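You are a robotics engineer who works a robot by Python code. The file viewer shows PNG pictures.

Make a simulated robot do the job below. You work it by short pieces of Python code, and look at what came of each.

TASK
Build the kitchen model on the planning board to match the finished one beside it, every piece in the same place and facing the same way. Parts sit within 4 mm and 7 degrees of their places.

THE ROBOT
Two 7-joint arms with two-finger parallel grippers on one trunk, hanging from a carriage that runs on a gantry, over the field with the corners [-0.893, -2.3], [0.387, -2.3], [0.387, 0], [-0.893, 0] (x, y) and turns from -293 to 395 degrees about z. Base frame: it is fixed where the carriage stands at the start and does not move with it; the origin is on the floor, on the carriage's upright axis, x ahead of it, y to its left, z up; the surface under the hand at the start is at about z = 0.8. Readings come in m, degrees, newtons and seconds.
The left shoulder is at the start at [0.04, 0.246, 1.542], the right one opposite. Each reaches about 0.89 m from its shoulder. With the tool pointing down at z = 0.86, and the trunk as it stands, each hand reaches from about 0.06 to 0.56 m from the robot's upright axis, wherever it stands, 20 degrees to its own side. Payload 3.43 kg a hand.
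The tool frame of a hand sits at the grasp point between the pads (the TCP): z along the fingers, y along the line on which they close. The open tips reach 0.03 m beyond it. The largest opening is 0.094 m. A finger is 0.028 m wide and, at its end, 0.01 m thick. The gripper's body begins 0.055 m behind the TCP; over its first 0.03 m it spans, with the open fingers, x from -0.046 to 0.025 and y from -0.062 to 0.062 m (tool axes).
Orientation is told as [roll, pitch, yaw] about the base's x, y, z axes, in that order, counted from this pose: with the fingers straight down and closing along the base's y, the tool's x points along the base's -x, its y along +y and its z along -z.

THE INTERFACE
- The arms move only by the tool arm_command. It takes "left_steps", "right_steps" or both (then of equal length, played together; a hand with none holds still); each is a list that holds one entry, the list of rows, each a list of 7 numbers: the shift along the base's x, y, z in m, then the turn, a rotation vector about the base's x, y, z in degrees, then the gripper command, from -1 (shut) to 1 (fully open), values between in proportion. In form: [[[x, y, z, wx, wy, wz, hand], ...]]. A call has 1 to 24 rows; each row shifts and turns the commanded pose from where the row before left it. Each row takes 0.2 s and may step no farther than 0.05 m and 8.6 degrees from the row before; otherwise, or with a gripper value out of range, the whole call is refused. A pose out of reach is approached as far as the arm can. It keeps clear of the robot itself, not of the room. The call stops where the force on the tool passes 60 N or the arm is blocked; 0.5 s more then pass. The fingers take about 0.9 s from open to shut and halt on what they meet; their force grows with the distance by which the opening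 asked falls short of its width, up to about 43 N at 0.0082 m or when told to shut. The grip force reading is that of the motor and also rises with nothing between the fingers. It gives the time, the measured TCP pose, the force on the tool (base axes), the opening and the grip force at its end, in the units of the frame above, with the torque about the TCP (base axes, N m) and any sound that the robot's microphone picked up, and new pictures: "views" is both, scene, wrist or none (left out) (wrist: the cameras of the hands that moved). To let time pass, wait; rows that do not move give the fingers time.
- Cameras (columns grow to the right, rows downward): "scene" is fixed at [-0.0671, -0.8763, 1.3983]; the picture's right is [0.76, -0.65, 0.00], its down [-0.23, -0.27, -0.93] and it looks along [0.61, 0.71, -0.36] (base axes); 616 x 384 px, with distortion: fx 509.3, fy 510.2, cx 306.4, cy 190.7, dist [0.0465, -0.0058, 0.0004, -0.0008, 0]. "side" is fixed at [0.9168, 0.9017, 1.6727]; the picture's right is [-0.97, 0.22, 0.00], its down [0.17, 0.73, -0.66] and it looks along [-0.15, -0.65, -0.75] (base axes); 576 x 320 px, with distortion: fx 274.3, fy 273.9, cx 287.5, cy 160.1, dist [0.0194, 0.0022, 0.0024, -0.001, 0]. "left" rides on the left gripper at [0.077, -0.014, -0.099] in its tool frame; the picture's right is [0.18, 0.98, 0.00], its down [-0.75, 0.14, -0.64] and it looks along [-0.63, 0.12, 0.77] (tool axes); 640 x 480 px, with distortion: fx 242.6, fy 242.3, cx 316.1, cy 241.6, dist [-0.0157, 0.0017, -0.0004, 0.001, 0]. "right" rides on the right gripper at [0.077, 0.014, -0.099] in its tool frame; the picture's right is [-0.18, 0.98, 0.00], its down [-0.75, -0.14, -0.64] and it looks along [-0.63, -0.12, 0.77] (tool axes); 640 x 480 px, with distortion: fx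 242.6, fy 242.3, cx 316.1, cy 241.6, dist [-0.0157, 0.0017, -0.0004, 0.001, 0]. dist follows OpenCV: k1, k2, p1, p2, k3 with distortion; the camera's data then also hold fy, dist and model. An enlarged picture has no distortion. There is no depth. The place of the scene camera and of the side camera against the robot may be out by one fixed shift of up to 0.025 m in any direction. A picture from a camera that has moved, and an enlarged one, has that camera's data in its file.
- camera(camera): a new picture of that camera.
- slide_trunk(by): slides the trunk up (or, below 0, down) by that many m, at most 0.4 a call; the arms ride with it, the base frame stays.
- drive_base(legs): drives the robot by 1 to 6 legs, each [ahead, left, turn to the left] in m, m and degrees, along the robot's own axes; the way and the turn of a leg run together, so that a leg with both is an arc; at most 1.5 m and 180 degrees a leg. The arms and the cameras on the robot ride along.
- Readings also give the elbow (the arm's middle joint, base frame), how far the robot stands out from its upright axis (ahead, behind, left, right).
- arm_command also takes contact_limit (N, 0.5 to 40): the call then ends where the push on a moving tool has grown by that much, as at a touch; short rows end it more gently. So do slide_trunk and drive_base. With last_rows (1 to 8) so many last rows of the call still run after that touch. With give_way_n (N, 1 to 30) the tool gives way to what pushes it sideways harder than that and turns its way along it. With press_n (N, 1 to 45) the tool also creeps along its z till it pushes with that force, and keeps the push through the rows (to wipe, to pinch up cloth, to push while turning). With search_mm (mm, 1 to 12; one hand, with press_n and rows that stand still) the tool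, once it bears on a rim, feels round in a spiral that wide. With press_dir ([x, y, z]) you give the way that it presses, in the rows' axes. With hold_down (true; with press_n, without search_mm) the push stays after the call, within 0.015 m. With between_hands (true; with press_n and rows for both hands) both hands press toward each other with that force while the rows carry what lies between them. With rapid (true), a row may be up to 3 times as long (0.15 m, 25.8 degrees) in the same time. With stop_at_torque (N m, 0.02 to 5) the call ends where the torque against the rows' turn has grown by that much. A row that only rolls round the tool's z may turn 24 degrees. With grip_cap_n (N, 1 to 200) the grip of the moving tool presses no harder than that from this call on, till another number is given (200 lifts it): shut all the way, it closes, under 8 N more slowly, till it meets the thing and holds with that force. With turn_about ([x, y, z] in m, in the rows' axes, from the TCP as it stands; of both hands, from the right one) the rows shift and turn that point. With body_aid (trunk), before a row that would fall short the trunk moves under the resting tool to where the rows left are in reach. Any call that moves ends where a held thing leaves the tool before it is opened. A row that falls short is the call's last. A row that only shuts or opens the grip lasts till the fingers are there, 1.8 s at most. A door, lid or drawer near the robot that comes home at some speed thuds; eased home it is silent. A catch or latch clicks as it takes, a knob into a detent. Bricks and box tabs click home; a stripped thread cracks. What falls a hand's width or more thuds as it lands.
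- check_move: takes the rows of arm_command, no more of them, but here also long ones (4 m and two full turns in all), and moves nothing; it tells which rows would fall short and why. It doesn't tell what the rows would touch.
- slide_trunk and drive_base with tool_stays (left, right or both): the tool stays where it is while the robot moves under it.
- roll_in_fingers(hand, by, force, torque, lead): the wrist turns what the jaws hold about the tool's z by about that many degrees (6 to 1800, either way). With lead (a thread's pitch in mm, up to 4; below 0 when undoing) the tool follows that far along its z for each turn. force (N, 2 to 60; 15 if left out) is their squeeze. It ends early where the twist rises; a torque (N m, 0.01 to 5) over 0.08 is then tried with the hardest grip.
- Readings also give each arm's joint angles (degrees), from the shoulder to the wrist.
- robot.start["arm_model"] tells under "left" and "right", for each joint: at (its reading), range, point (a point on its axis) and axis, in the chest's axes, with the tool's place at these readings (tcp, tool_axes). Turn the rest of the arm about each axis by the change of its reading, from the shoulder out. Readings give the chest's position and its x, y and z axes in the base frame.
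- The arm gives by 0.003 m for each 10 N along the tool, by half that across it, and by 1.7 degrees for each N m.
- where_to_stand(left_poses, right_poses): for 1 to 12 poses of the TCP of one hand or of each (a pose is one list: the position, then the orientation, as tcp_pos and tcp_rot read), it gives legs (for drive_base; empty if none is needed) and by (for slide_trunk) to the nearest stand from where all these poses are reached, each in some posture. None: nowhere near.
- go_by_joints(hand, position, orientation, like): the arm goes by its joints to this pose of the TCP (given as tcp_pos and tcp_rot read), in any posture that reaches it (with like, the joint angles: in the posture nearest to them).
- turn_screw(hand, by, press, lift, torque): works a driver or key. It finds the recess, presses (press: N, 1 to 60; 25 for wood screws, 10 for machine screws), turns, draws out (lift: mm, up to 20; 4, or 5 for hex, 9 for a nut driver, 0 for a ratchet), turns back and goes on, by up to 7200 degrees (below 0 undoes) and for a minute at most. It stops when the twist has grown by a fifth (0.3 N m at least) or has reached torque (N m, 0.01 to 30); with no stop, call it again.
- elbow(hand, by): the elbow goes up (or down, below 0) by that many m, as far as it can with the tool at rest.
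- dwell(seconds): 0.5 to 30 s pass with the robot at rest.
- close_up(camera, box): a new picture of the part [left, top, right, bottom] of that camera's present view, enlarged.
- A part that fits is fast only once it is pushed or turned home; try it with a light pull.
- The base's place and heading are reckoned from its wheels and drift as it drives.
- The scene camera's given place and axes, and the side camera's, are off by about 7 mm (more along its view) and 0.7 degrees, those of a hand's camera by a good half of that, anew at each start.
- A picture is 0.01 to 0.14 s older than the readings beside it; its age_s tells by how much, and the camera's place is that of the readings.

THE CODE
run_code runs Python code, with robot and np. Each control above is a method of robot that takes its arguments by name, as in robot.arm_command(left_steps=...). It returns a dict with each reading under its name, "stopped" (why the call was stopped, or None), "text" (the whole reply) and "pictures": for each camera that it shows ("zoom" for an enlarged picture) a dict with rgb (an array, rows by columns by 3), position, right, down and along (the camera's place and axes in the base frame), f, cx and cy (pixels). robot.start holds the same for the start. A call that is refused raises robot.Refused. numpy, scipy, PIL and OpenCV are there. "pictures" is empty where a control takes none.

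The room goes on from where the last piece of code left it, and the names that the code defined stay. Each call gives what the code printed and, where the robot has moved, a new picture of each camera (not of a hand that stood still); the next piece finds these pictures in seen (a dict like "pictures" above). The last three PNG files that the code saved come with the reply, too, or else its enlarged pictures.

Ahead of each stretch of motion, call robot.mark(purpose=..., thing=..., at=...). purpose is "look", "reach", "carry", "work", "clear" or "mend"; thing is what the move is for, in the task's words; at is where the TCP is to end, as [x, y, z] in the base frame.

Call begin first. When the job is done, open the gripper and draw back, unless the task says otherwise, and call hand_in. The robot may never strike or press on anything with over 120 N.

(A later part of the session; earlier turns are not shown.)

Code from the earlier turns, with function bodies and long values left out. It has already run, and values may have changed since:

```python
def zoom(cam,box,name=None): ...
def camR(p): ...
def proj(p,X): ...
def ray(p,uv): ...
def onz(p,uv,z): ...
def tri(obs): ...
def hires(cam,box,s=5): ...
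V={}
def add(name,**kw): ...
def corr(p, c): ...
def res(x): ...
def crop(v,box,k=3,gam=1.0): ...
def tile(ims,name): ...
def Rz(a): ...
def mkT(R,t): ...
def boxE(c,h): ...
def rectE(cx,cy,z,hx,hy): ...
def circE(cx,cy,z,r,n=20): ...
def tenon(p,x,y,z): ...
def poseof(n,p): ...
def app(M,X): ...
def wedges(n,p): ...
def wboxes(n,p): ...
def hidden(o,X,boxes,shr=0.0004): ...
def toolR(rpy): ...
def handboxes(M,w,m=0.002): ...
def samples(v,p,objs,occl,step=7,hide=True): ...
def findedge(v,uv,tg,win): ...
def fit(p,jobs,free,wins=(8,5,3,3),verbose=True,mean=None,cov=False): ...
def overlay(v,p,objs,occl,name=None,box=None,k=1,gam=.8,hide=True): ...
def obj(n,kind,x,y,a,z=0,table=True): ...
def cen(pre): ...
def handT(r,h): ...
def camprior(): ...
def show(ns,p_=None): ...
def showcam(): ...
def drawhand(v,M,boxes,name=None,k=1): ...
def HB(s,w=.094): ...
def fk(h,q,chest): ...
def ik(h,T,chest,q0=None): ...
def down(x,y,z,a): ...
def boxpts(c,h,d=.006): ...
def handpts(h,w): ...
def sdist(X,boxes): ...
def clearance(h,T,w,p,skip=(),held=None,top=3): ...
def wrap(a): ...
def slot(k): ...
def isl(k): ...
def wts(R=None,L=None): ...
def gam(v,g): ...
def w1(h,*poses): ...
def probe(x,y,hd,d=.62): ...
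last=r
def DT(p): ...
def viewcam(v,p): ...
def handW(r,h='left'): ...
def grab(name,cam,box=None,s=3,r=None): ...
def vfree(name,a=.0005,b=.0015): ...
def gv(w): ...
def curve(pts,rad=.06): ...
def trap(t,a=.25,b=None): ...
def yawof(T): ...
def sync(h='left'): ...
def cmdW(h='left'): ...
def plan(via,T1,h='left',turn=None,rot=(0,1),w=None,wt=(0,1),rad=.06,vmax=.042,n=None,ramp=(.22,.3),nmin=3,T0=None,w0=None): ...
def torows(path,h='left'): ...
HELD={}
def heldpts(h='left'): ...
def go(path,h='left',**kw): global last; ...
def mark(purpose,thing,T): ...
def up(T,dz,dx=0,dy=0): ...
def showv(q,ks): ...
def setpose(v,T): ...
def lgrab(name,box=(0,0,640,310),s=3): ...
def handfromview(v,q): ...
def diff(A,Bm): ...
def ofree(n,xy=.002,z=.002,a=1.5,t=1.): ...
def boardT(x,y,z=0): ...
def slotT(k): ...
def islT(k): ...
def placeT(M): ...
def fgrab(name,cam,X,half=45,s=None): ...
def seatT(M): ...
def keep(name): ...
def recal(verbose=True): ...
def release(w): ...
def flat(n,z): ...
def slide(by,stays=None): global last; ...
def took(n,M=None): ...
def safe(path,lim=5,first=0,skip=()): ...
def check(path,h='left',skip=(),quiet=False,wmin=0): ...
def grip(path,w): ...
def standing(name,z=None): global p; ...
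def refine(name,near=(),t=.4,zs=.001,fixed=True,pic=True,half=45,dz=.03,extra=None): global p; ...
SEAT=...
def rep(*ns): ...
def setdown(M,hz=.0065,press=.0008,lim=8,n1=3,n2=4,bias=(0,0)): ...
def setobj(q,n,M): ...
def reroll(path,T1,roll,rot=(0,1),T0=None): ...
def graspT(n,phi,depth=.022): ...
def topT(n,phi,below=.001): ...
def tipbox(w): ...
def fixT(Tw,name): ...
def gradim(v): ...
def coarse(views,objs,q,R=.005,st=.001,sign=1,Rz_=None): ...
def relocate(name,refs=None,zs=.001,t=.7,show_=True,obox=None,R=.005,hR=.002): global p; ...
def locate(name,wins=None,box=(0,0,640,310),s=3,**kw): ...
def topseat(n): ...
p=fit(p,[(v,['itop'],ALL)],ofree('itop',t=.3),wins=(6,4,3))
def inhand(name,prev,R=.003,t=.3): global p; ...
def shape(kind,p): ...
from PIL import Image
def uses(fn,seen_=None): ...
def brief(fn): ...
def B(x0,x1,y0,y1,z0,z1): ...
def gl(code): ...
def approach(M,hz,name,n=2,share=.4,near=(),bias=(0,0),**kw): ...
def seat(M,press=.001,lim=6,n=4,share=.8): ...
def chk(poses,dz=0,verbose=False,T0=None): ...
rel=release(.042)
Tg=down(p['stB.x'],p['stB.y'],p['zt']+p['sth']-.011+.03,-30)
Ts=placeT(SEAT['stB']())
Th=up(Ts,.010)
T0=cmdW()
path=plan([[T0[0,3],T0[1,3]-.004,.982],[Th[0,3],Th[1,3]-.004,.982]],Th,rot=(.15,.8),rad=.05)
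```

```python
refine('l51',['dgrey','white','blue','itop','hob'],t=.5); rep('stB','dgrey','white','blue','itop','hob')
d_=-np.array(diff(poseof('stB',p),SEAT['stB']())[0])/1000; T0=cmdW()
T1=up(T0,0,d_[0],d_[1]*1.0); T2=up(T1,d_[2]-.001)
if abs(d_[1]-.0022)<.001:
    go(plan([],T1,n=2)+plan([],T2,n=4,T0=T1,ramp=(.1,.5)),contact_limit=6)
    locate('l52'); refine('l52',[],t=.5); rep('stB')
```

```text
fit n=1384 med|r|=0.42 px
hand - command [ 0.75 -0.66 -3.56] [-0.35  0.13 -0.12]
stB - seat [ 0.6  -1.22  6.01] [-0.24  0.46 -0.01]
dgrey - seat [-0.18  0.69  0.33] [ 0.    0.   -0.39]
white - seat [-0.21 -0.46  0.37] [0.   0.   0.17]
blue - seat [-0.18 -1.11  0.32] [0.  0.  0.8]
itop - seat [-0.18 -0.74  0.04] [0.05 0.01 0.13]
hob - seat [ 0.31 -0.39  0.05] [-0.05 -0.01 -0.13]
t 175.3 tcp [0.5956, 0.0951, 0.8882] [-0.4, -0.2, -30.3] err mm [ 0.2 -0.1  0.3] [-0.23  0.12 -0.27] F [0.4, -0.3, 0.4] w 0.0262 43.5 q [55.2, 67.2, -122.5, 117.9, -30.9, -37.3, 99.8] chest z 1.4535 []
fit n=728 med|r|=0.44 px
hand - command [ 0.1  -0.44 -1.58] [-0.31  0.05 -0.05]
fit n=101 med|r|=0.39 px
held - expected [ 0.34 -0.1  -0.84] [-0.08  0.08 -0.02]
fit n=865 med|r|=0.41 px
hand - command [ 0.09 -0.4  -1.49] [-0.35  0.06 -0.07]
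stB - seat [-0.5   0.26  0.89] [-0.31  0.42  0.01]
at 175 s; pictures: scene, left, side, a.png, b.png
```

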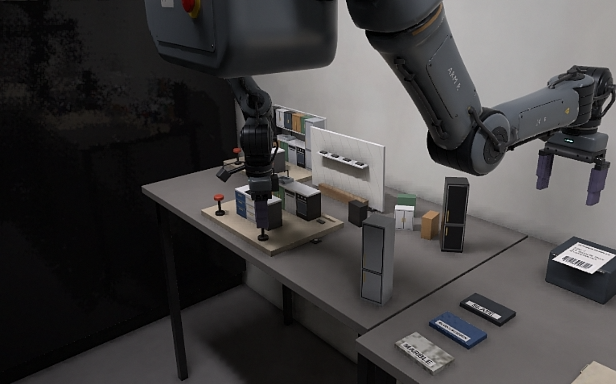

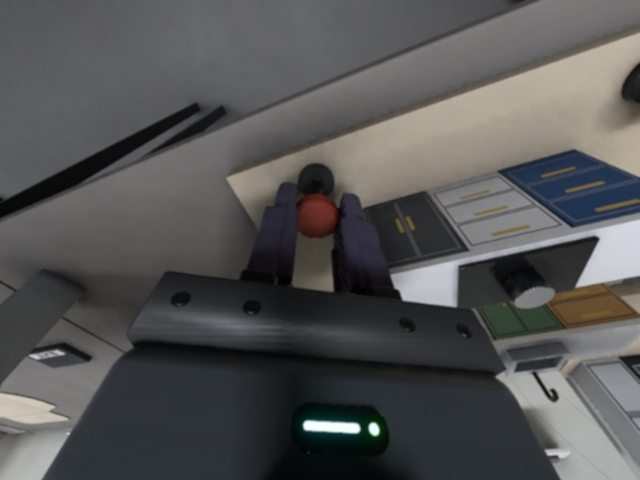

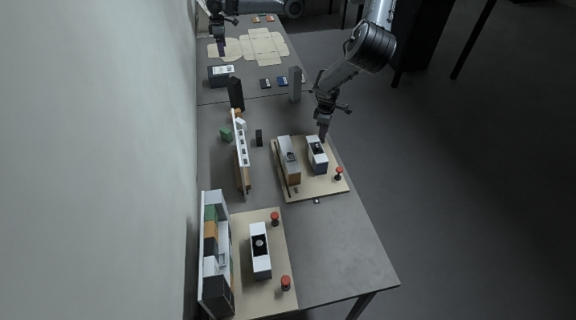

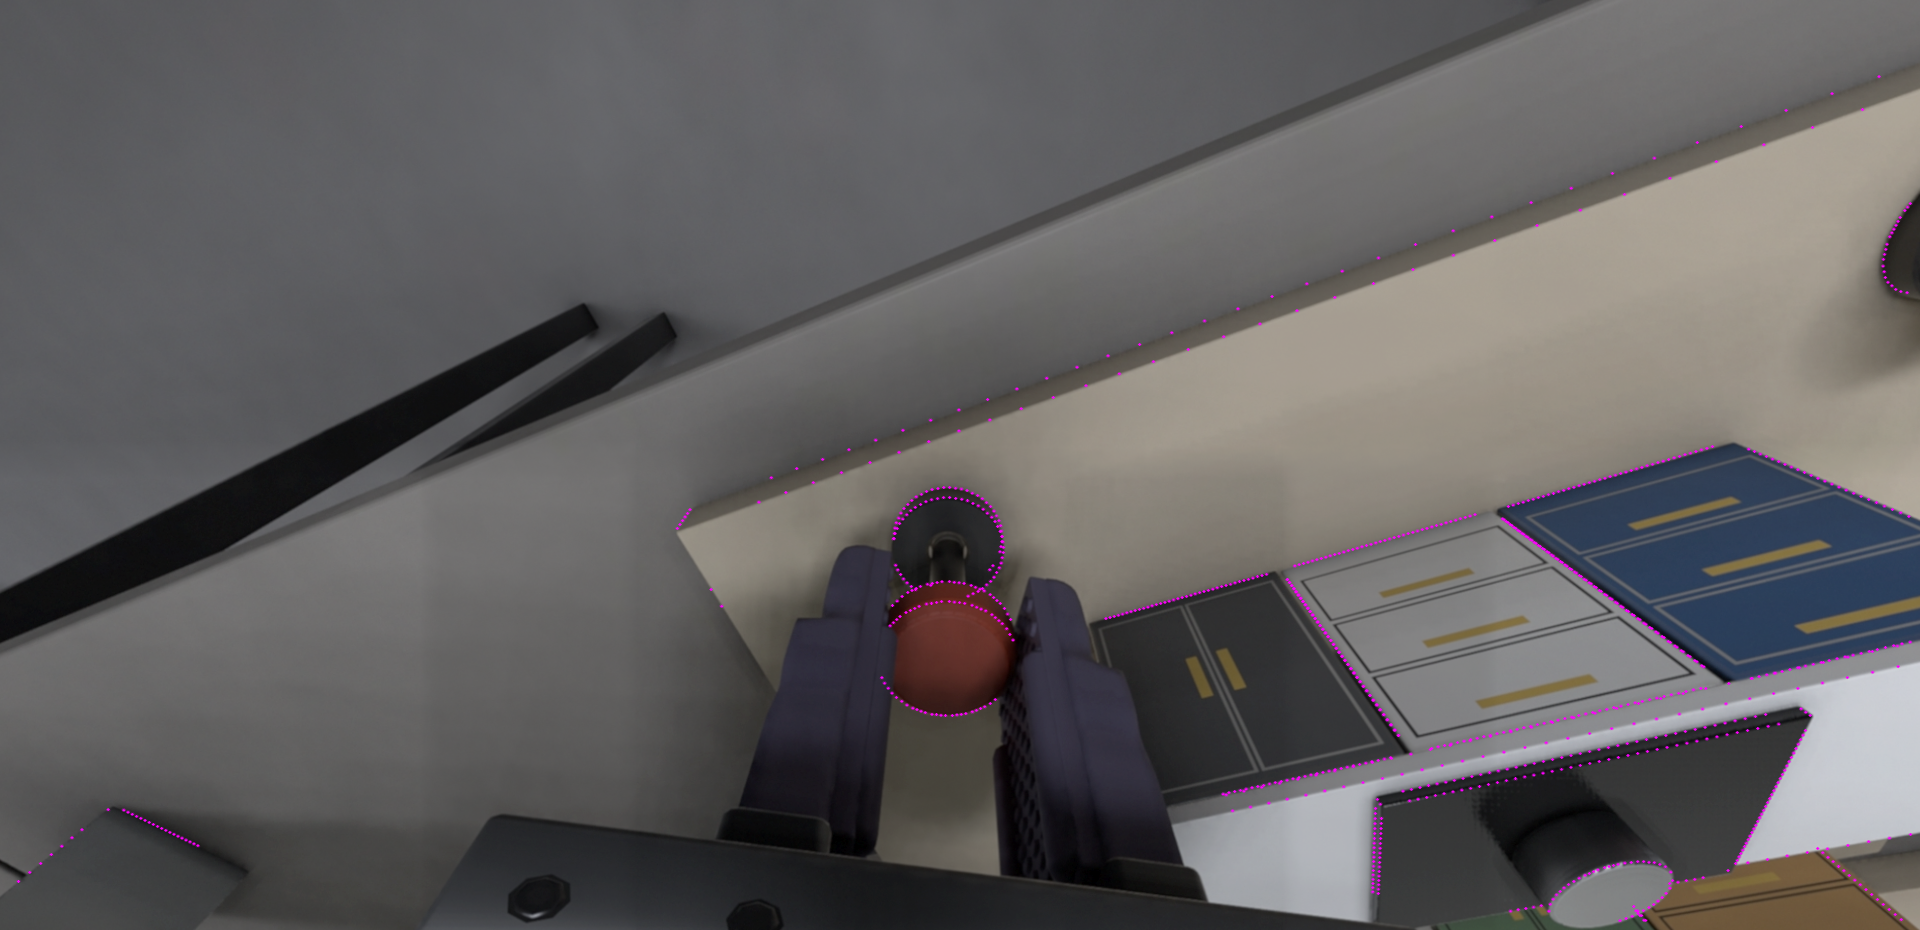

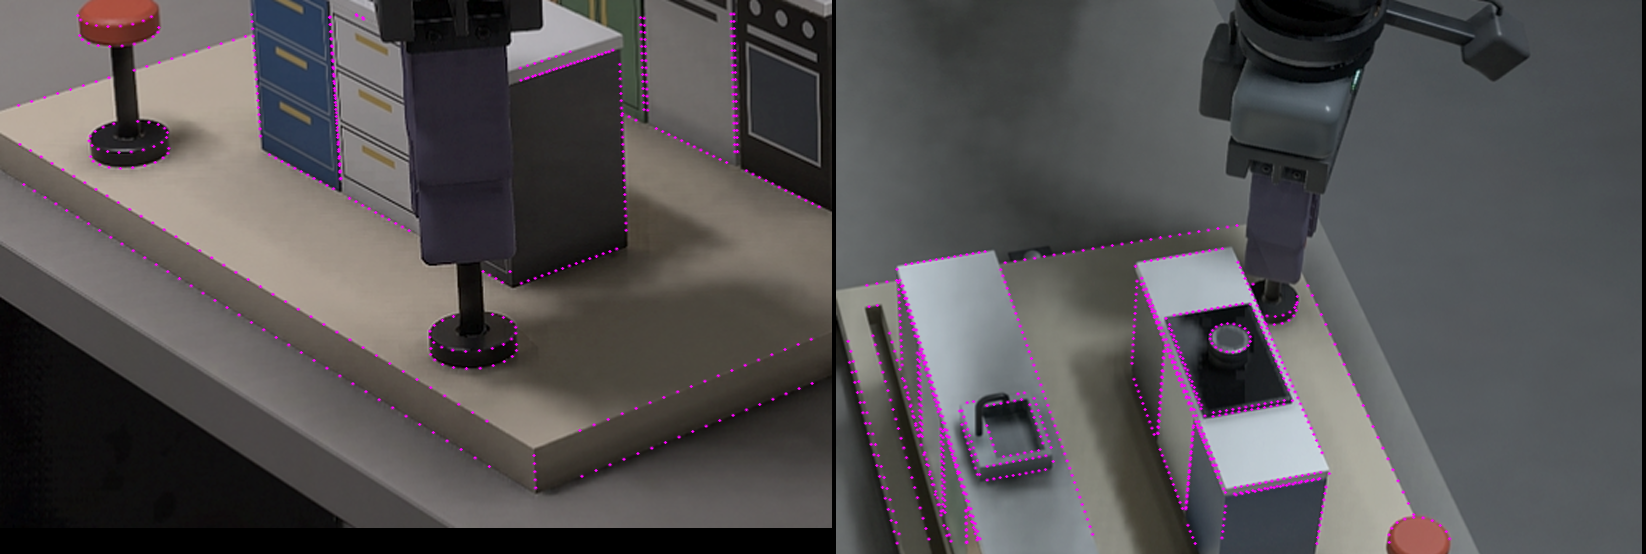

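```python
setobj(p,'stB',SEAT['stB']())
Mw=poseof('wall',p); bot=app(Mw,np.array([0,0,-p['Wh']])); print('wall top',Mw[:3,3],'bottom',bot)
rel=release(.040); T0=rel[-1][0]
Tg=down(bot[0]-.0003,Mw[1,3],Mw[2,3]+.002,p['wall.a']-90)
path=plan([[T0[0,3],T0[1,3],.975],[.80,.13,1.045],[Tg[0,3]-.002,Tg[1,3],1.075]],Tg,T0=T0,w0=.04,w=.036,wt=(.3,.7),rot=(.15,.75),rad=.05)
if safe(rel+path,first=2):
    mark('clear','stool',T0); go(rel); mark('reach','wall panel',Tg); go(path)
    locate('l53'); refine('l53',['wall'],dz=-.03,half=70,extra=ofree('wall',xy=.002,z=.001,a=.5,t=1)); show('wall') if False else None
    print({k:round(p['wall.'+k],4) for k in ('x','y','z','a','rx','ry')}); print(V['l53']['H'][:3,3],yawof(V['l53']['H']))
```

```text
wall top [0.9554 0.1692 1.0024] bottom [0.9612 0.1693 0.81  ]
18 rows: itop 6; itop 6; stB 7; itop 13; itop 33; itop 60; itop 76; itop 90; ltop 102; sink 110; wall 89; wall 56; wall 36; wall 30; wall 13; wall 9; wall 9; wall 8;
every row is in reach
t 176.3 tcp [0.5952, 0.0957, 0.8864] [-0.3, -0.1, -30.3] err mm [-0.2  0.5 -1.5] [-0.1   0.15 -0.27] F [0.4, 0.1, 0.6] w 0.0403 0.1 q [55.0, 67.0, -122.4, 117.9, -30.8, -37.4, 99.9] chest z 1.4535 []
t 180.2 tcp [0.9585, 0.1688, 1.001] [0.2, 0.0, -90.3] err mm [-2.3 -0.4 -2.8] [-0.   -0.2  -0.29] F [0.4, 0.0, 0.0] w 0.0363 0.0 q [82.3, 46.9, -114.6, 65.2, -60.1, 7.2, 28.0] chest z 1.4515 []
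fit n=1393 med|r|=0.63 px
hand - command [-3.08 -0.99 -3.45] [ 0.01 -0.07 -0.05]
fit n=2083 med|r|=0.47 px
hand - command [-3.13 -1.03 -3.4 ] [ 0.   -0.08 -0.06]
{'x': 0.9553, 'y': 0.1692, 'z': 1.0024, 'a': -0.3273, 'rx': 0.0012, 'ry': -1.7425}
[0.9577 0.1682 1.001 ] -90.33703055037164
at 180 s; pictures: scene, left, side, a.png
```

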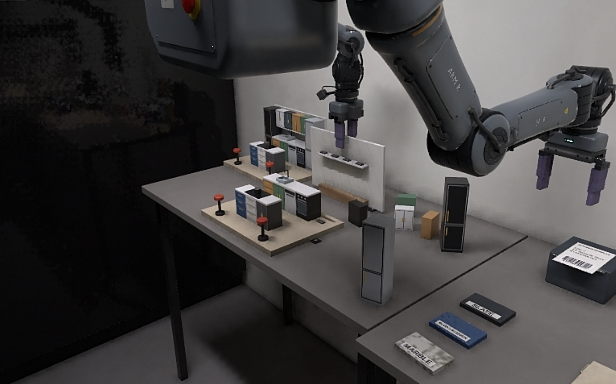

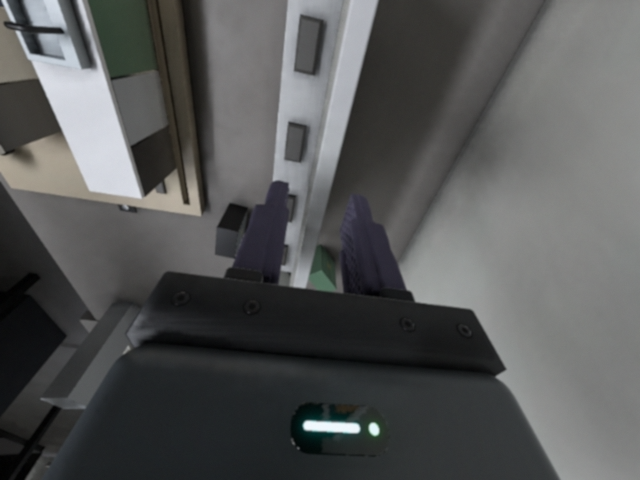

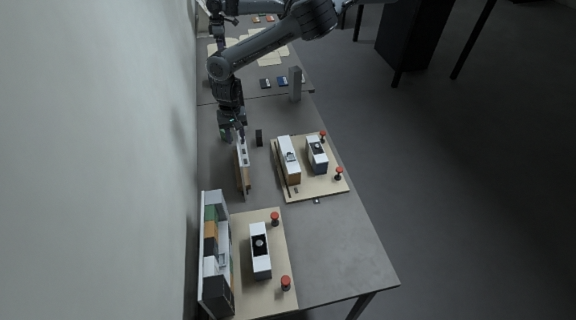

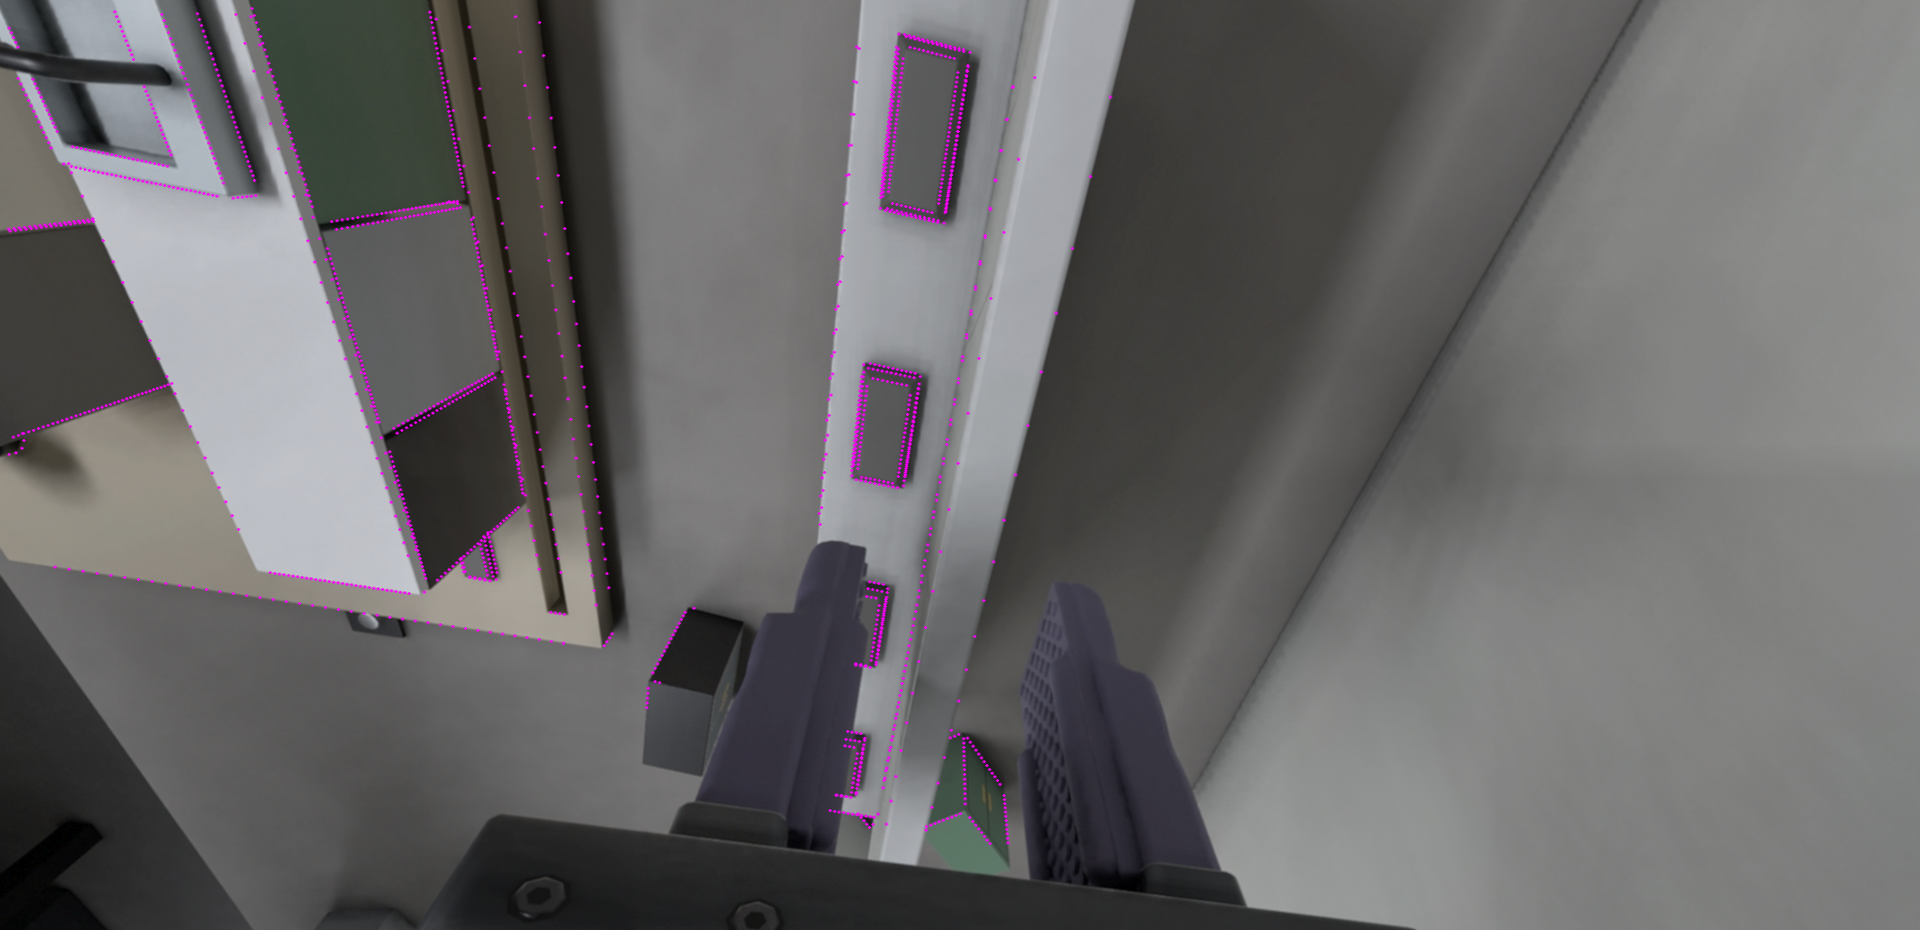

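```python
Tc=up(cmdW(),0,.0026,.001)
go(grip(plan([],Tc,n=2,w=.026),0.))
Tg=V['l53']['H'].copy(); Tg[:3,3]+=[.0026,.001,0]
p['wall.x']=.9608; p['wall.ry']=0.
took('wall'); locate('l54'); refine('l54',[],dz=-.06,half=70,t=1)
print({k:round(p['wall.'+k],4) for k in ('x','y','z','a','rx','ry')}); print(HELD['left'][1][:3]); print(last['text'][:330])
```

```text
t 181.4 tcp [0.9631, 0.1701, 1.0028] [0.1, 0.0, -90.2] err mm [-0.2 -0.1 -1. ] [-0.   -0.1  -0.19] F [-0.6, -0.2, 0.7] w 0.0121 42.7 q [82.3, 46.2, -114.6, 63.8, -60.3, 7.9, 27.4] chest z 1.4515 []
fit n=846 med|r|=0.53 px
hand - command [-2.02 -1.03 -2.61] [-0.03  0.01  0.  ]
fit n=456 med|r|=0.69 px
held - expected [-0.04 -0.04 -0.66] [ 0.23  0.16 -0.01]
fit n=1982 med|r|=0.49 px
hand - command [-1.79 -1.17 -2.6 ] [ 0.    0.06 -0.04]
{'x': 0.9621, 'y': 0.1692, 'z': 1.0024, 'a': -0.3074, 'rx': 0.0143, 'ry': 0.2482}
[[ 0.0002  1.     -0.0002  0.0001]
 [ 1.     -0.0002  0.0034  0.0004]
 [ 0.0034 -0.0002 -1.     -0.0006]]
t: 181.4
left_tcp_pos: [0.9631, 0.1701, 1.0028]
left_tcp_rot: [0.1, 0.0, -90.2]
left_ft_force: [-0.6, -0.2, 0.7]
left_mean force: [-0.26, -0.91, 0.4]
left_ft_torque: [0.1, 0.1, 0.08]
left_grip_width: 0.0121
left_grip_force: 42.7
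left_joint angles: [82.3, 46.2, -114.6, 63.8, -60.3, 7.9, 27.4]
left_elbow: [0.7166, 0.2299, 1.4043]
at 181 s; pictures: scene, left, side, a.png
```

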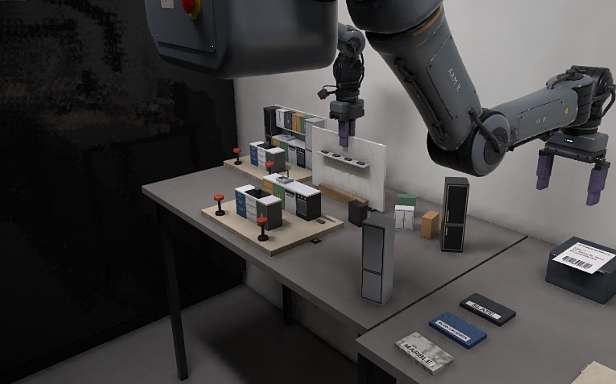

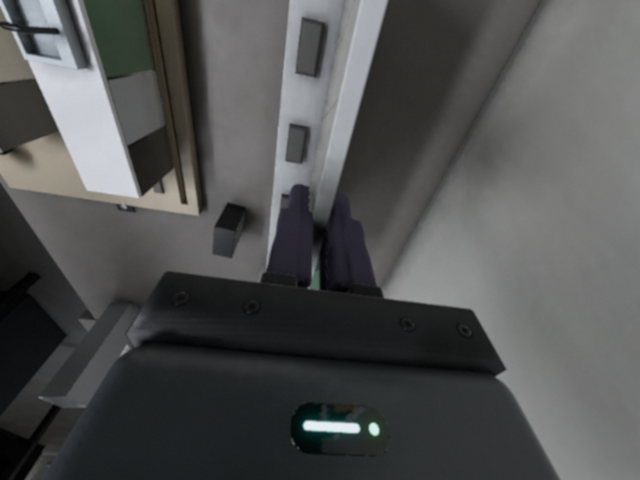

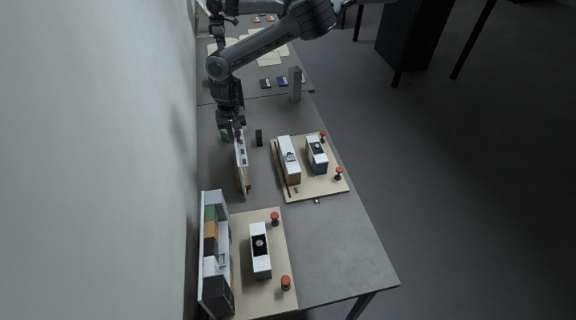

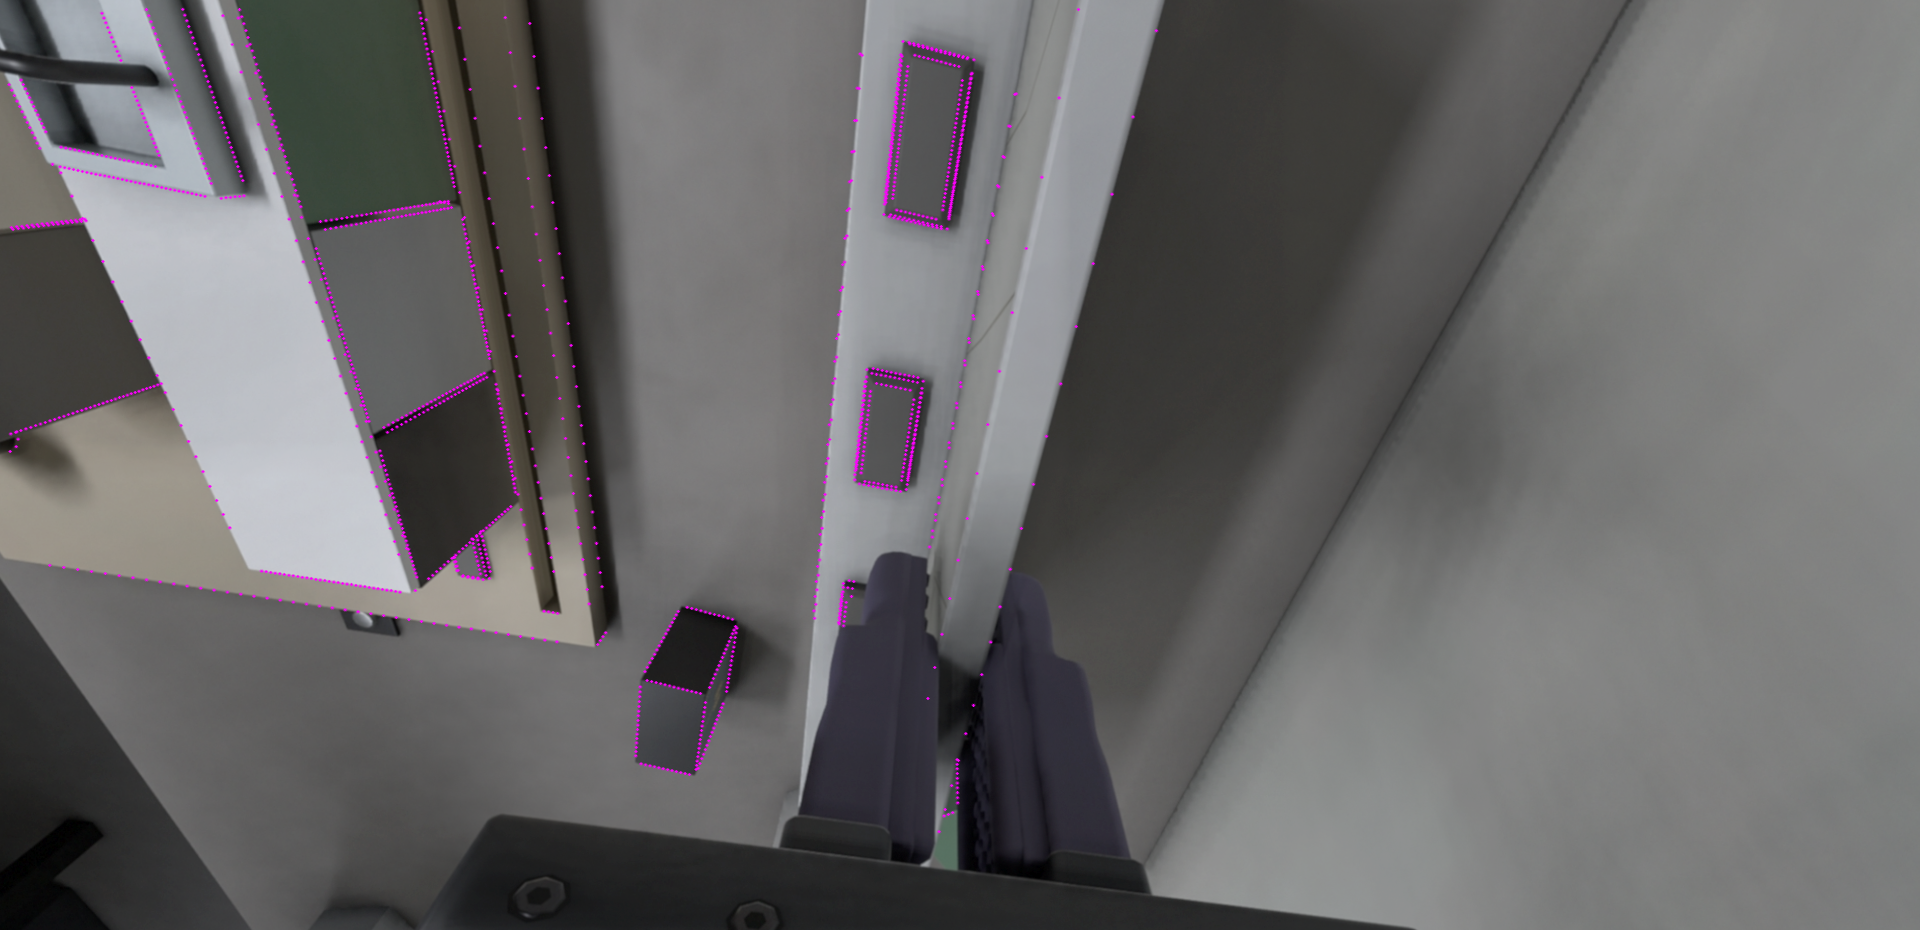

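```python
r=robot.camera(camera='left'); print({k:v for k,v in r.items() if k not in('pictures','text')}); print(r['text'][:300])
z1=robot.close_up(camera='left',box=[255,165,375,300])['pictures']['zoom']['rgb']
z2=robot.close_up(camera='scene',box=[320,105,375,160])['pictures']['zoom']['rgb']
z3=robot.close_up(camera='side',box=[215,110,265,160])['pictures']['zoom']['rgb']
def br(im,g=.55): return (255*(im/255.)**g).astype(np.uint8)
Image.fromarray(br(z1)).resize((z1.shape[1]*2,z1.shape[0]*2),Image.LANCZOS).save('a.png')
Image.fromarray(br(z2,.7)).resize((z2.shape[1]*2,z2.shape[0]*2),Image.LANCZOS).save('b.png')
Image.fromarray(br(z3,.7)).resize((z3.shape[1]*2,z3.shape[0]*2),Image.LANCZOS).save('c.png')
```

```text
{'stopped': None, 'taken': ''}
taken
at 181 s; pictures: a.png, b.png, c.png
```

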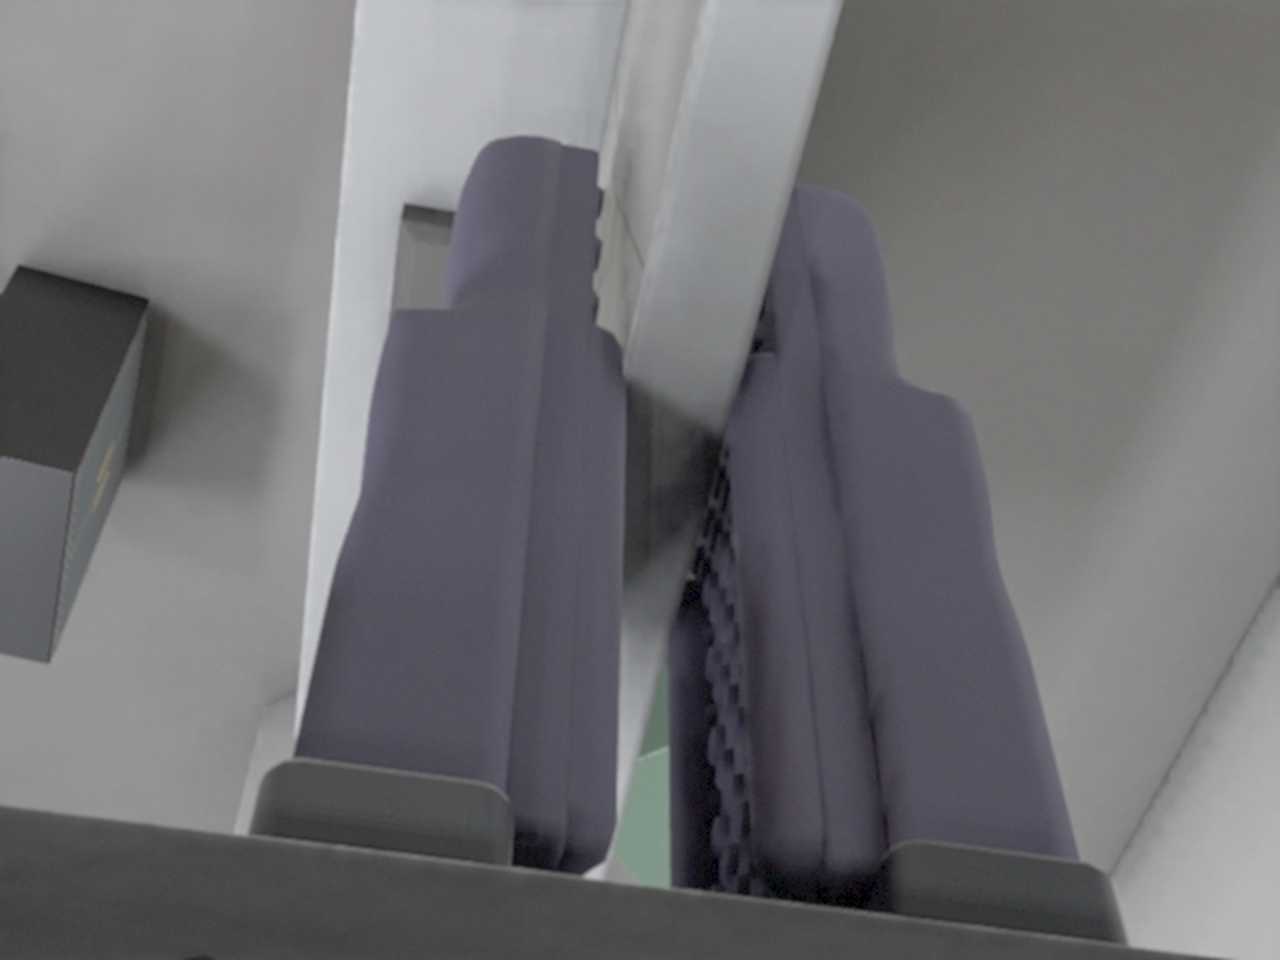

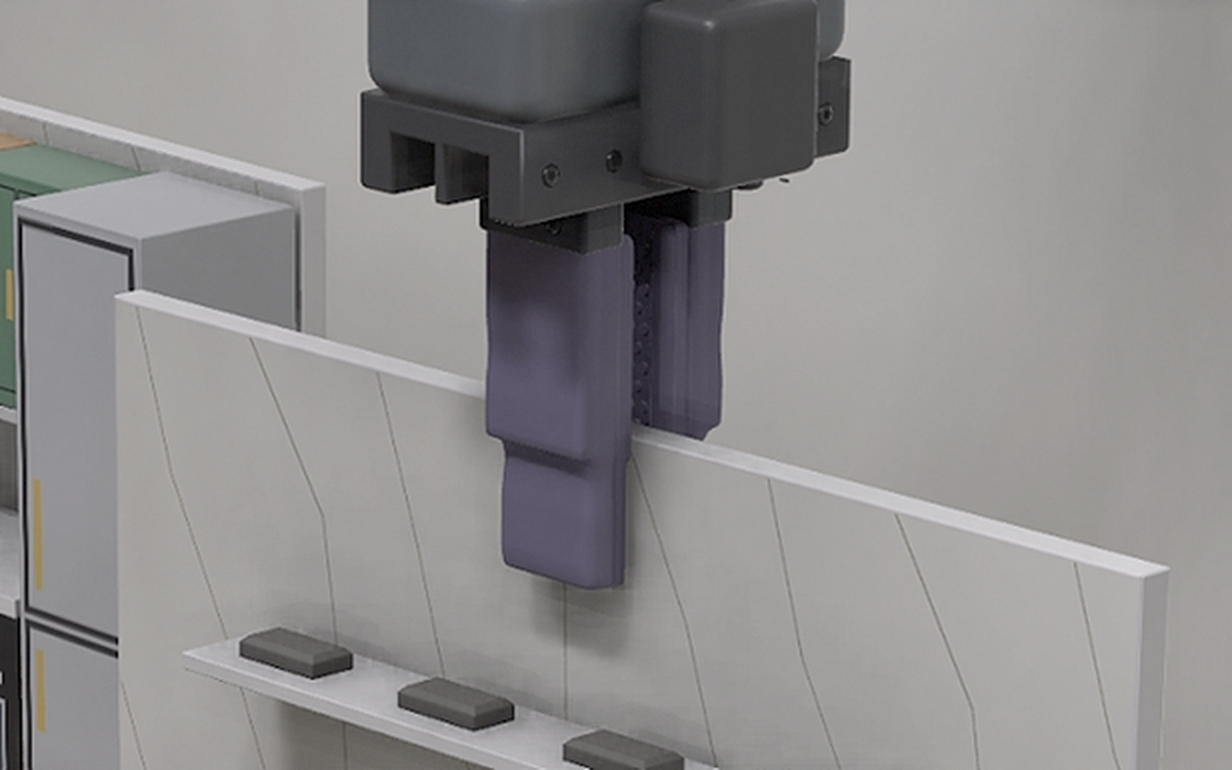

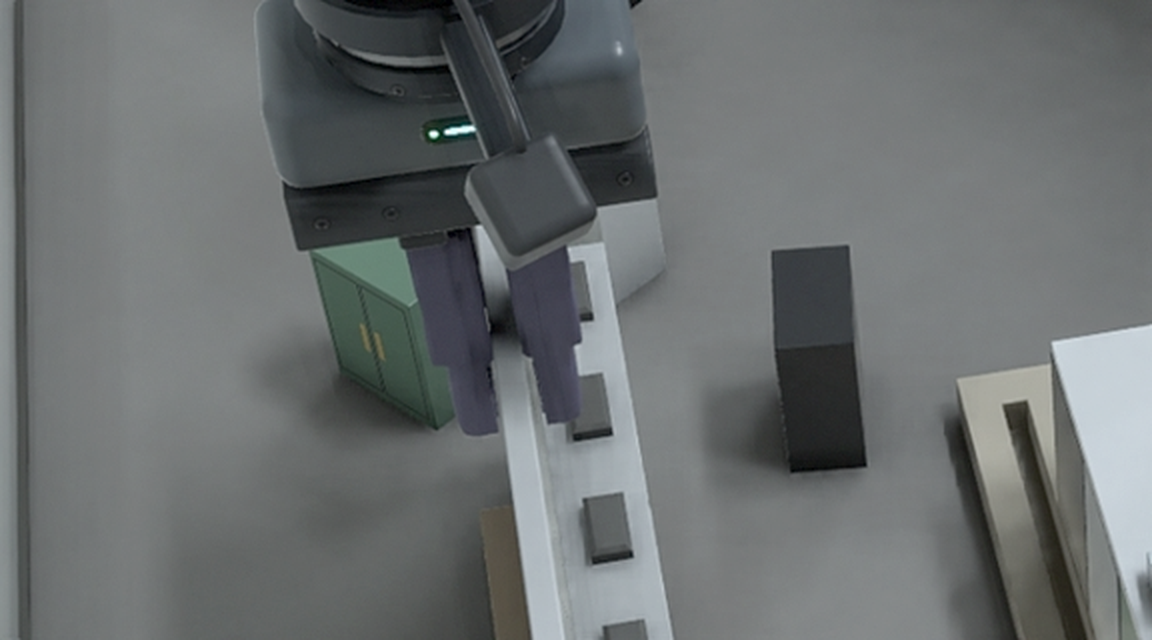

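```python
T0=cmdW(); T1=up(T0,.0105,-.0008)
mark('mend','wall panel',T1)
go([(T0,.018)]+grip(plan([],T1,n=2,w0=.018,w=.018),0.))
G=HELD['left'][1]; G[2,3]+=.0105
locate('l55'); refine('l55',[],dz=-.06,half=70,t=1)
print({k:round(p['wall.'+k],4) for k in ('x','y','z','a','rx','ry')}); print(HELD['left'][1][:3]); print(last['text'][:330])
```

```text
t 183.9 tcp [0.9628, 0.171, 1.0131] [0.1, 0.0, -90.1] err mm [ 0.3  0.8 -1.2] [-0.   -0.1  -0.09] F [-0.8, 0.6, 0.2] w 0.0075 42.8 q [83.4, 47.2, -114.3, 65.1, -61.5, 7.5, 27.5] chest z 1.4515 []
fit n=874 med|r|=0.54 px
hand - command [-1.47  1.06 -2.76] [ 0.02 -0.04  0.09]
fit n=435 med|r|=0.61 px
held - expected [ 0.08 -2.    0.16] [ 0.1   0.05 -0.09]
fit n=2010 med|r|=0.47 px
hand - command [-1.41  0.95 -2.76] [ 0.04 -0.03  0.07]
{'x': 0.9617, 'y': 0.1694, 'z': 1.0024, 'a': -0.2881, 'rx': 0.0122, 'ry': 0.1311}
[[-0.0014  1.      0.0005 -0.0017]
 [ 1.      0.0014  0.0028  0.0005]
 [ 0.0028  0.0005 -1.      0.0098]]
t: 183.9
left_tcp_pos: [0.9628, 0.171, 1.0131]
left_tcp_rot: [0.1, 0.0, -90.1]
left_ft_force: [-0.8, 0.6, 0.2]
left_mean force: [-0.2, 0.33, 0.44]
left_ft_torque: [0.02, 0.03, 0.06]
left_grip_width: 0.0075
left_grip_force: 42.8
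left_joint angles: [83.4, 47.2, -114.3, 65.1, -61.5, 7.5, 27.5]
left_elbow: [0.7127, 0.2344, 1.4076]
r
at 184 s; pictures: scene, left, side, a.png
```

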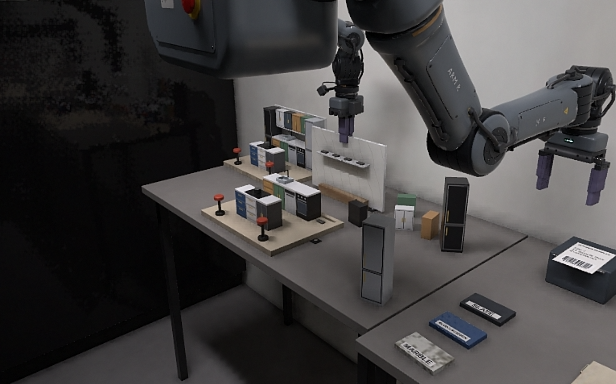

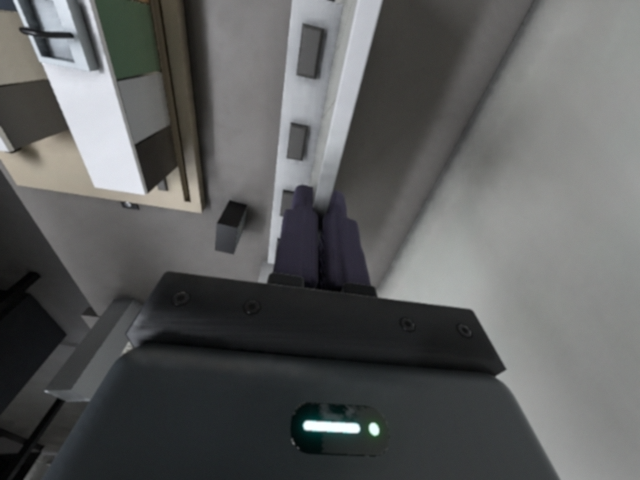

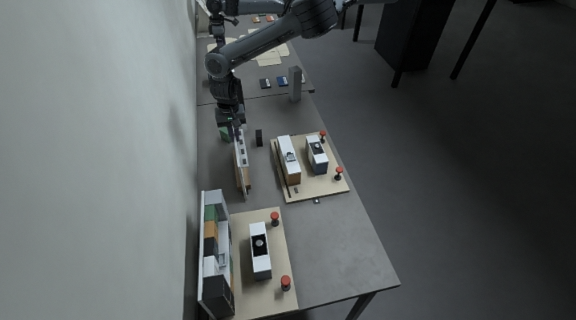

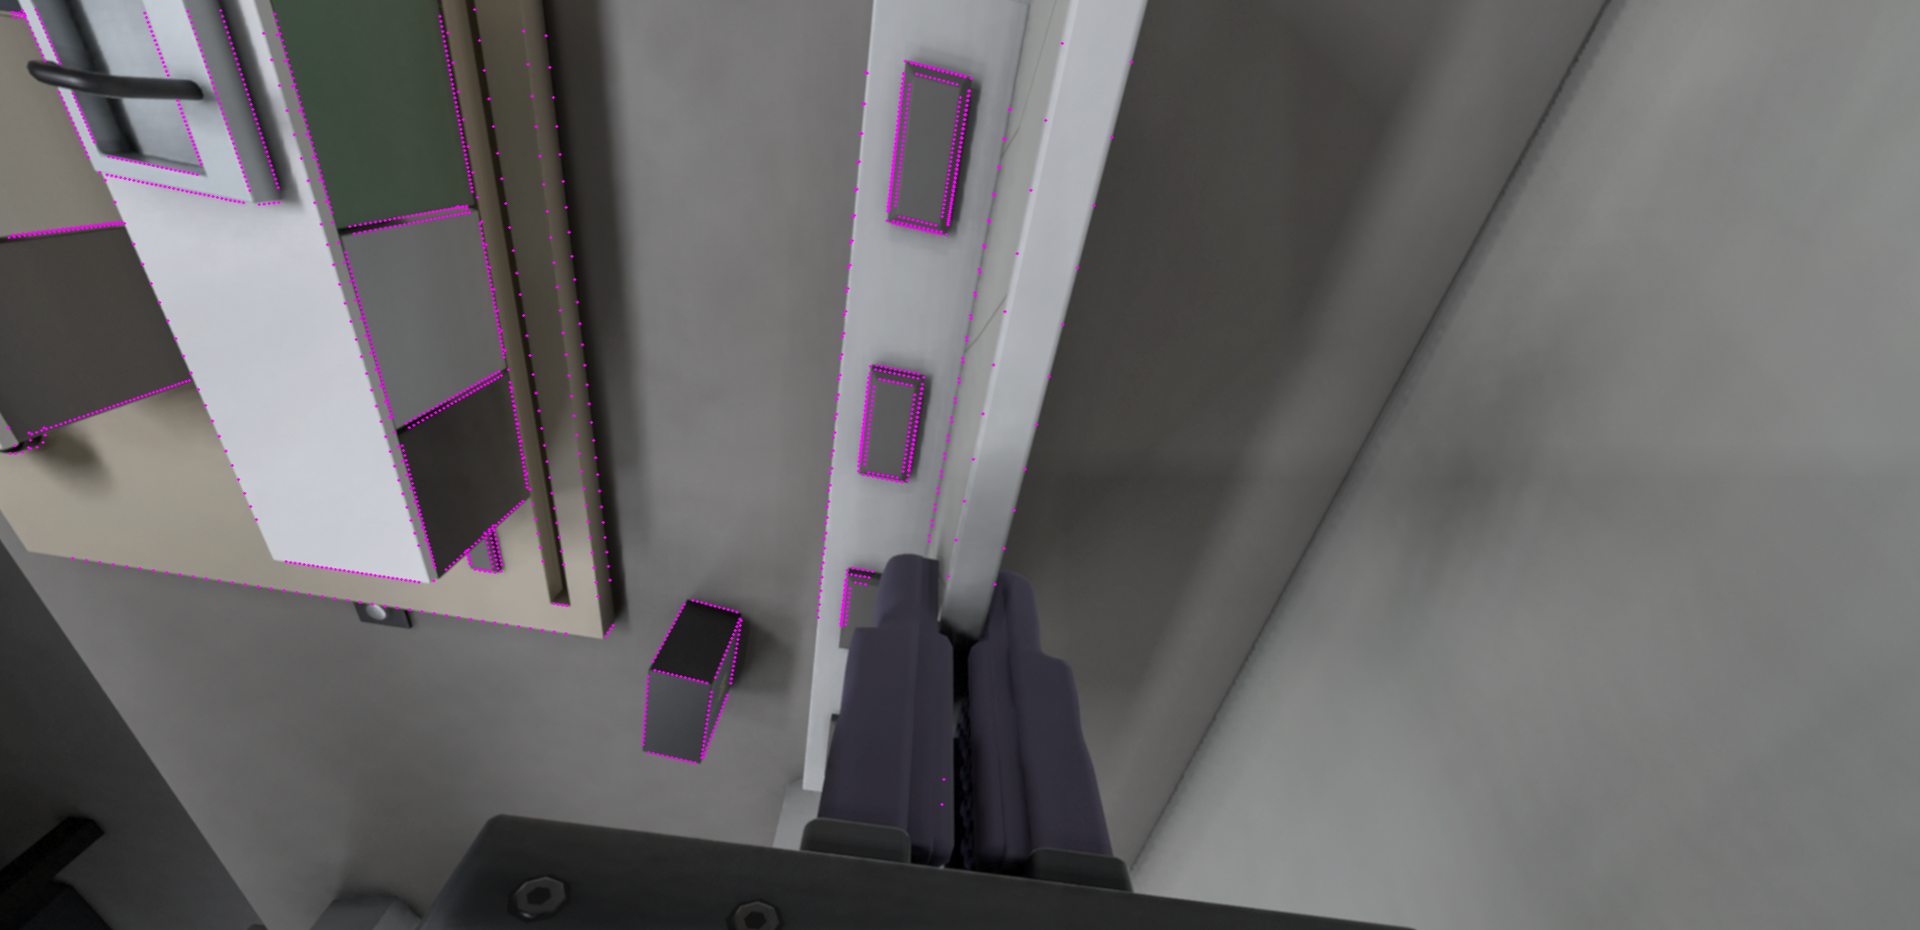

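```python
SEAT['wall']=lambda: boardT(p['slx'],0,.1812)
Ts=placeT(SEAT['wall']()); Th=up(Ts,.0113+.009,.006); print(Ts[:3,3],yawof(Ts),diff(Ts,down(*Ts[:3,3],yawof(Ts))))
T0=cmdW()
path=plan([[T0[0,3],T0[1,3]+.002,T0[2,3]+.072],[Th[0,3]+.006,Th[1,3],T0[2,3]+.072]],Th,rot=(.3,.8),rad=.028,vmax=.024)
print(safe(path,first=0))
for T_,w in path: print(np.round(T_[:3,3],4),np.round(app(T_@HELD['left'][1],np.array([0,0,-p['Wh']])),4))
```

```text
[0.8002 0.2017 1.0058] -90.1475143280592 (array([0., 0., 0.]), array([ 0.03, -0.16, -0.  ]))
16 rows: holder -10; holder -4; holder 9; holder 28; wgreen 43; wblack 51; wblack 34; wblack 26; wblack 26; wblack 26; oven 20; oven 10; oven 8; oven 7; oven 7; oven 6;
every row is in reach
False
[0.9627 0.1703 1.0181] [0.9626 0.1685 0.8158]
[0.9627 0.1706 1.0277] [0.9626 0.1688 0.8254]
[0.9627 0.171  1.0436] [0.9626 0.1692 0.8414]
[0.9623 0.1717 1.0653] [0.9622 0.1699 0.863 ]
[0.951  0.1744 1.0835] [0.9509 0.1726 0.8812]
[0.9294 0.1787 1.0869] [0.9294 0.1769 0.8846]
[0.9073 0.1831 1.0869] [0.9074 0.1812 0.8846]
[0.8852 0.1874 1.0869] [0.8854 0.1856 0.8846]
[0.8631 0.1917 1.0869] [0.8633 0.1899 0.8846]
[0.841  0.196  1.0869] [0.8413 0.1942 0.8846]
[0.82   0.2    1.0813] [0.8204 0.1983 0.879 ]
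[0.8101 0.2016 1.0635] [0.8105 0.1999 0.8612]
[0.8083 0.2017 1.0471] [0.8087 0.1999 0.8449]
[0.8071 0.2017 1.0355] [0.8076 0.1999 0.8332]
[0.8064 0.2017 1.0285] [0.8069 0.1999 0.8262]
[0.8062 0.2017 1.0261] [0.8067 0.1999 0.8239]
at 184 s; pictures: scene, side
```

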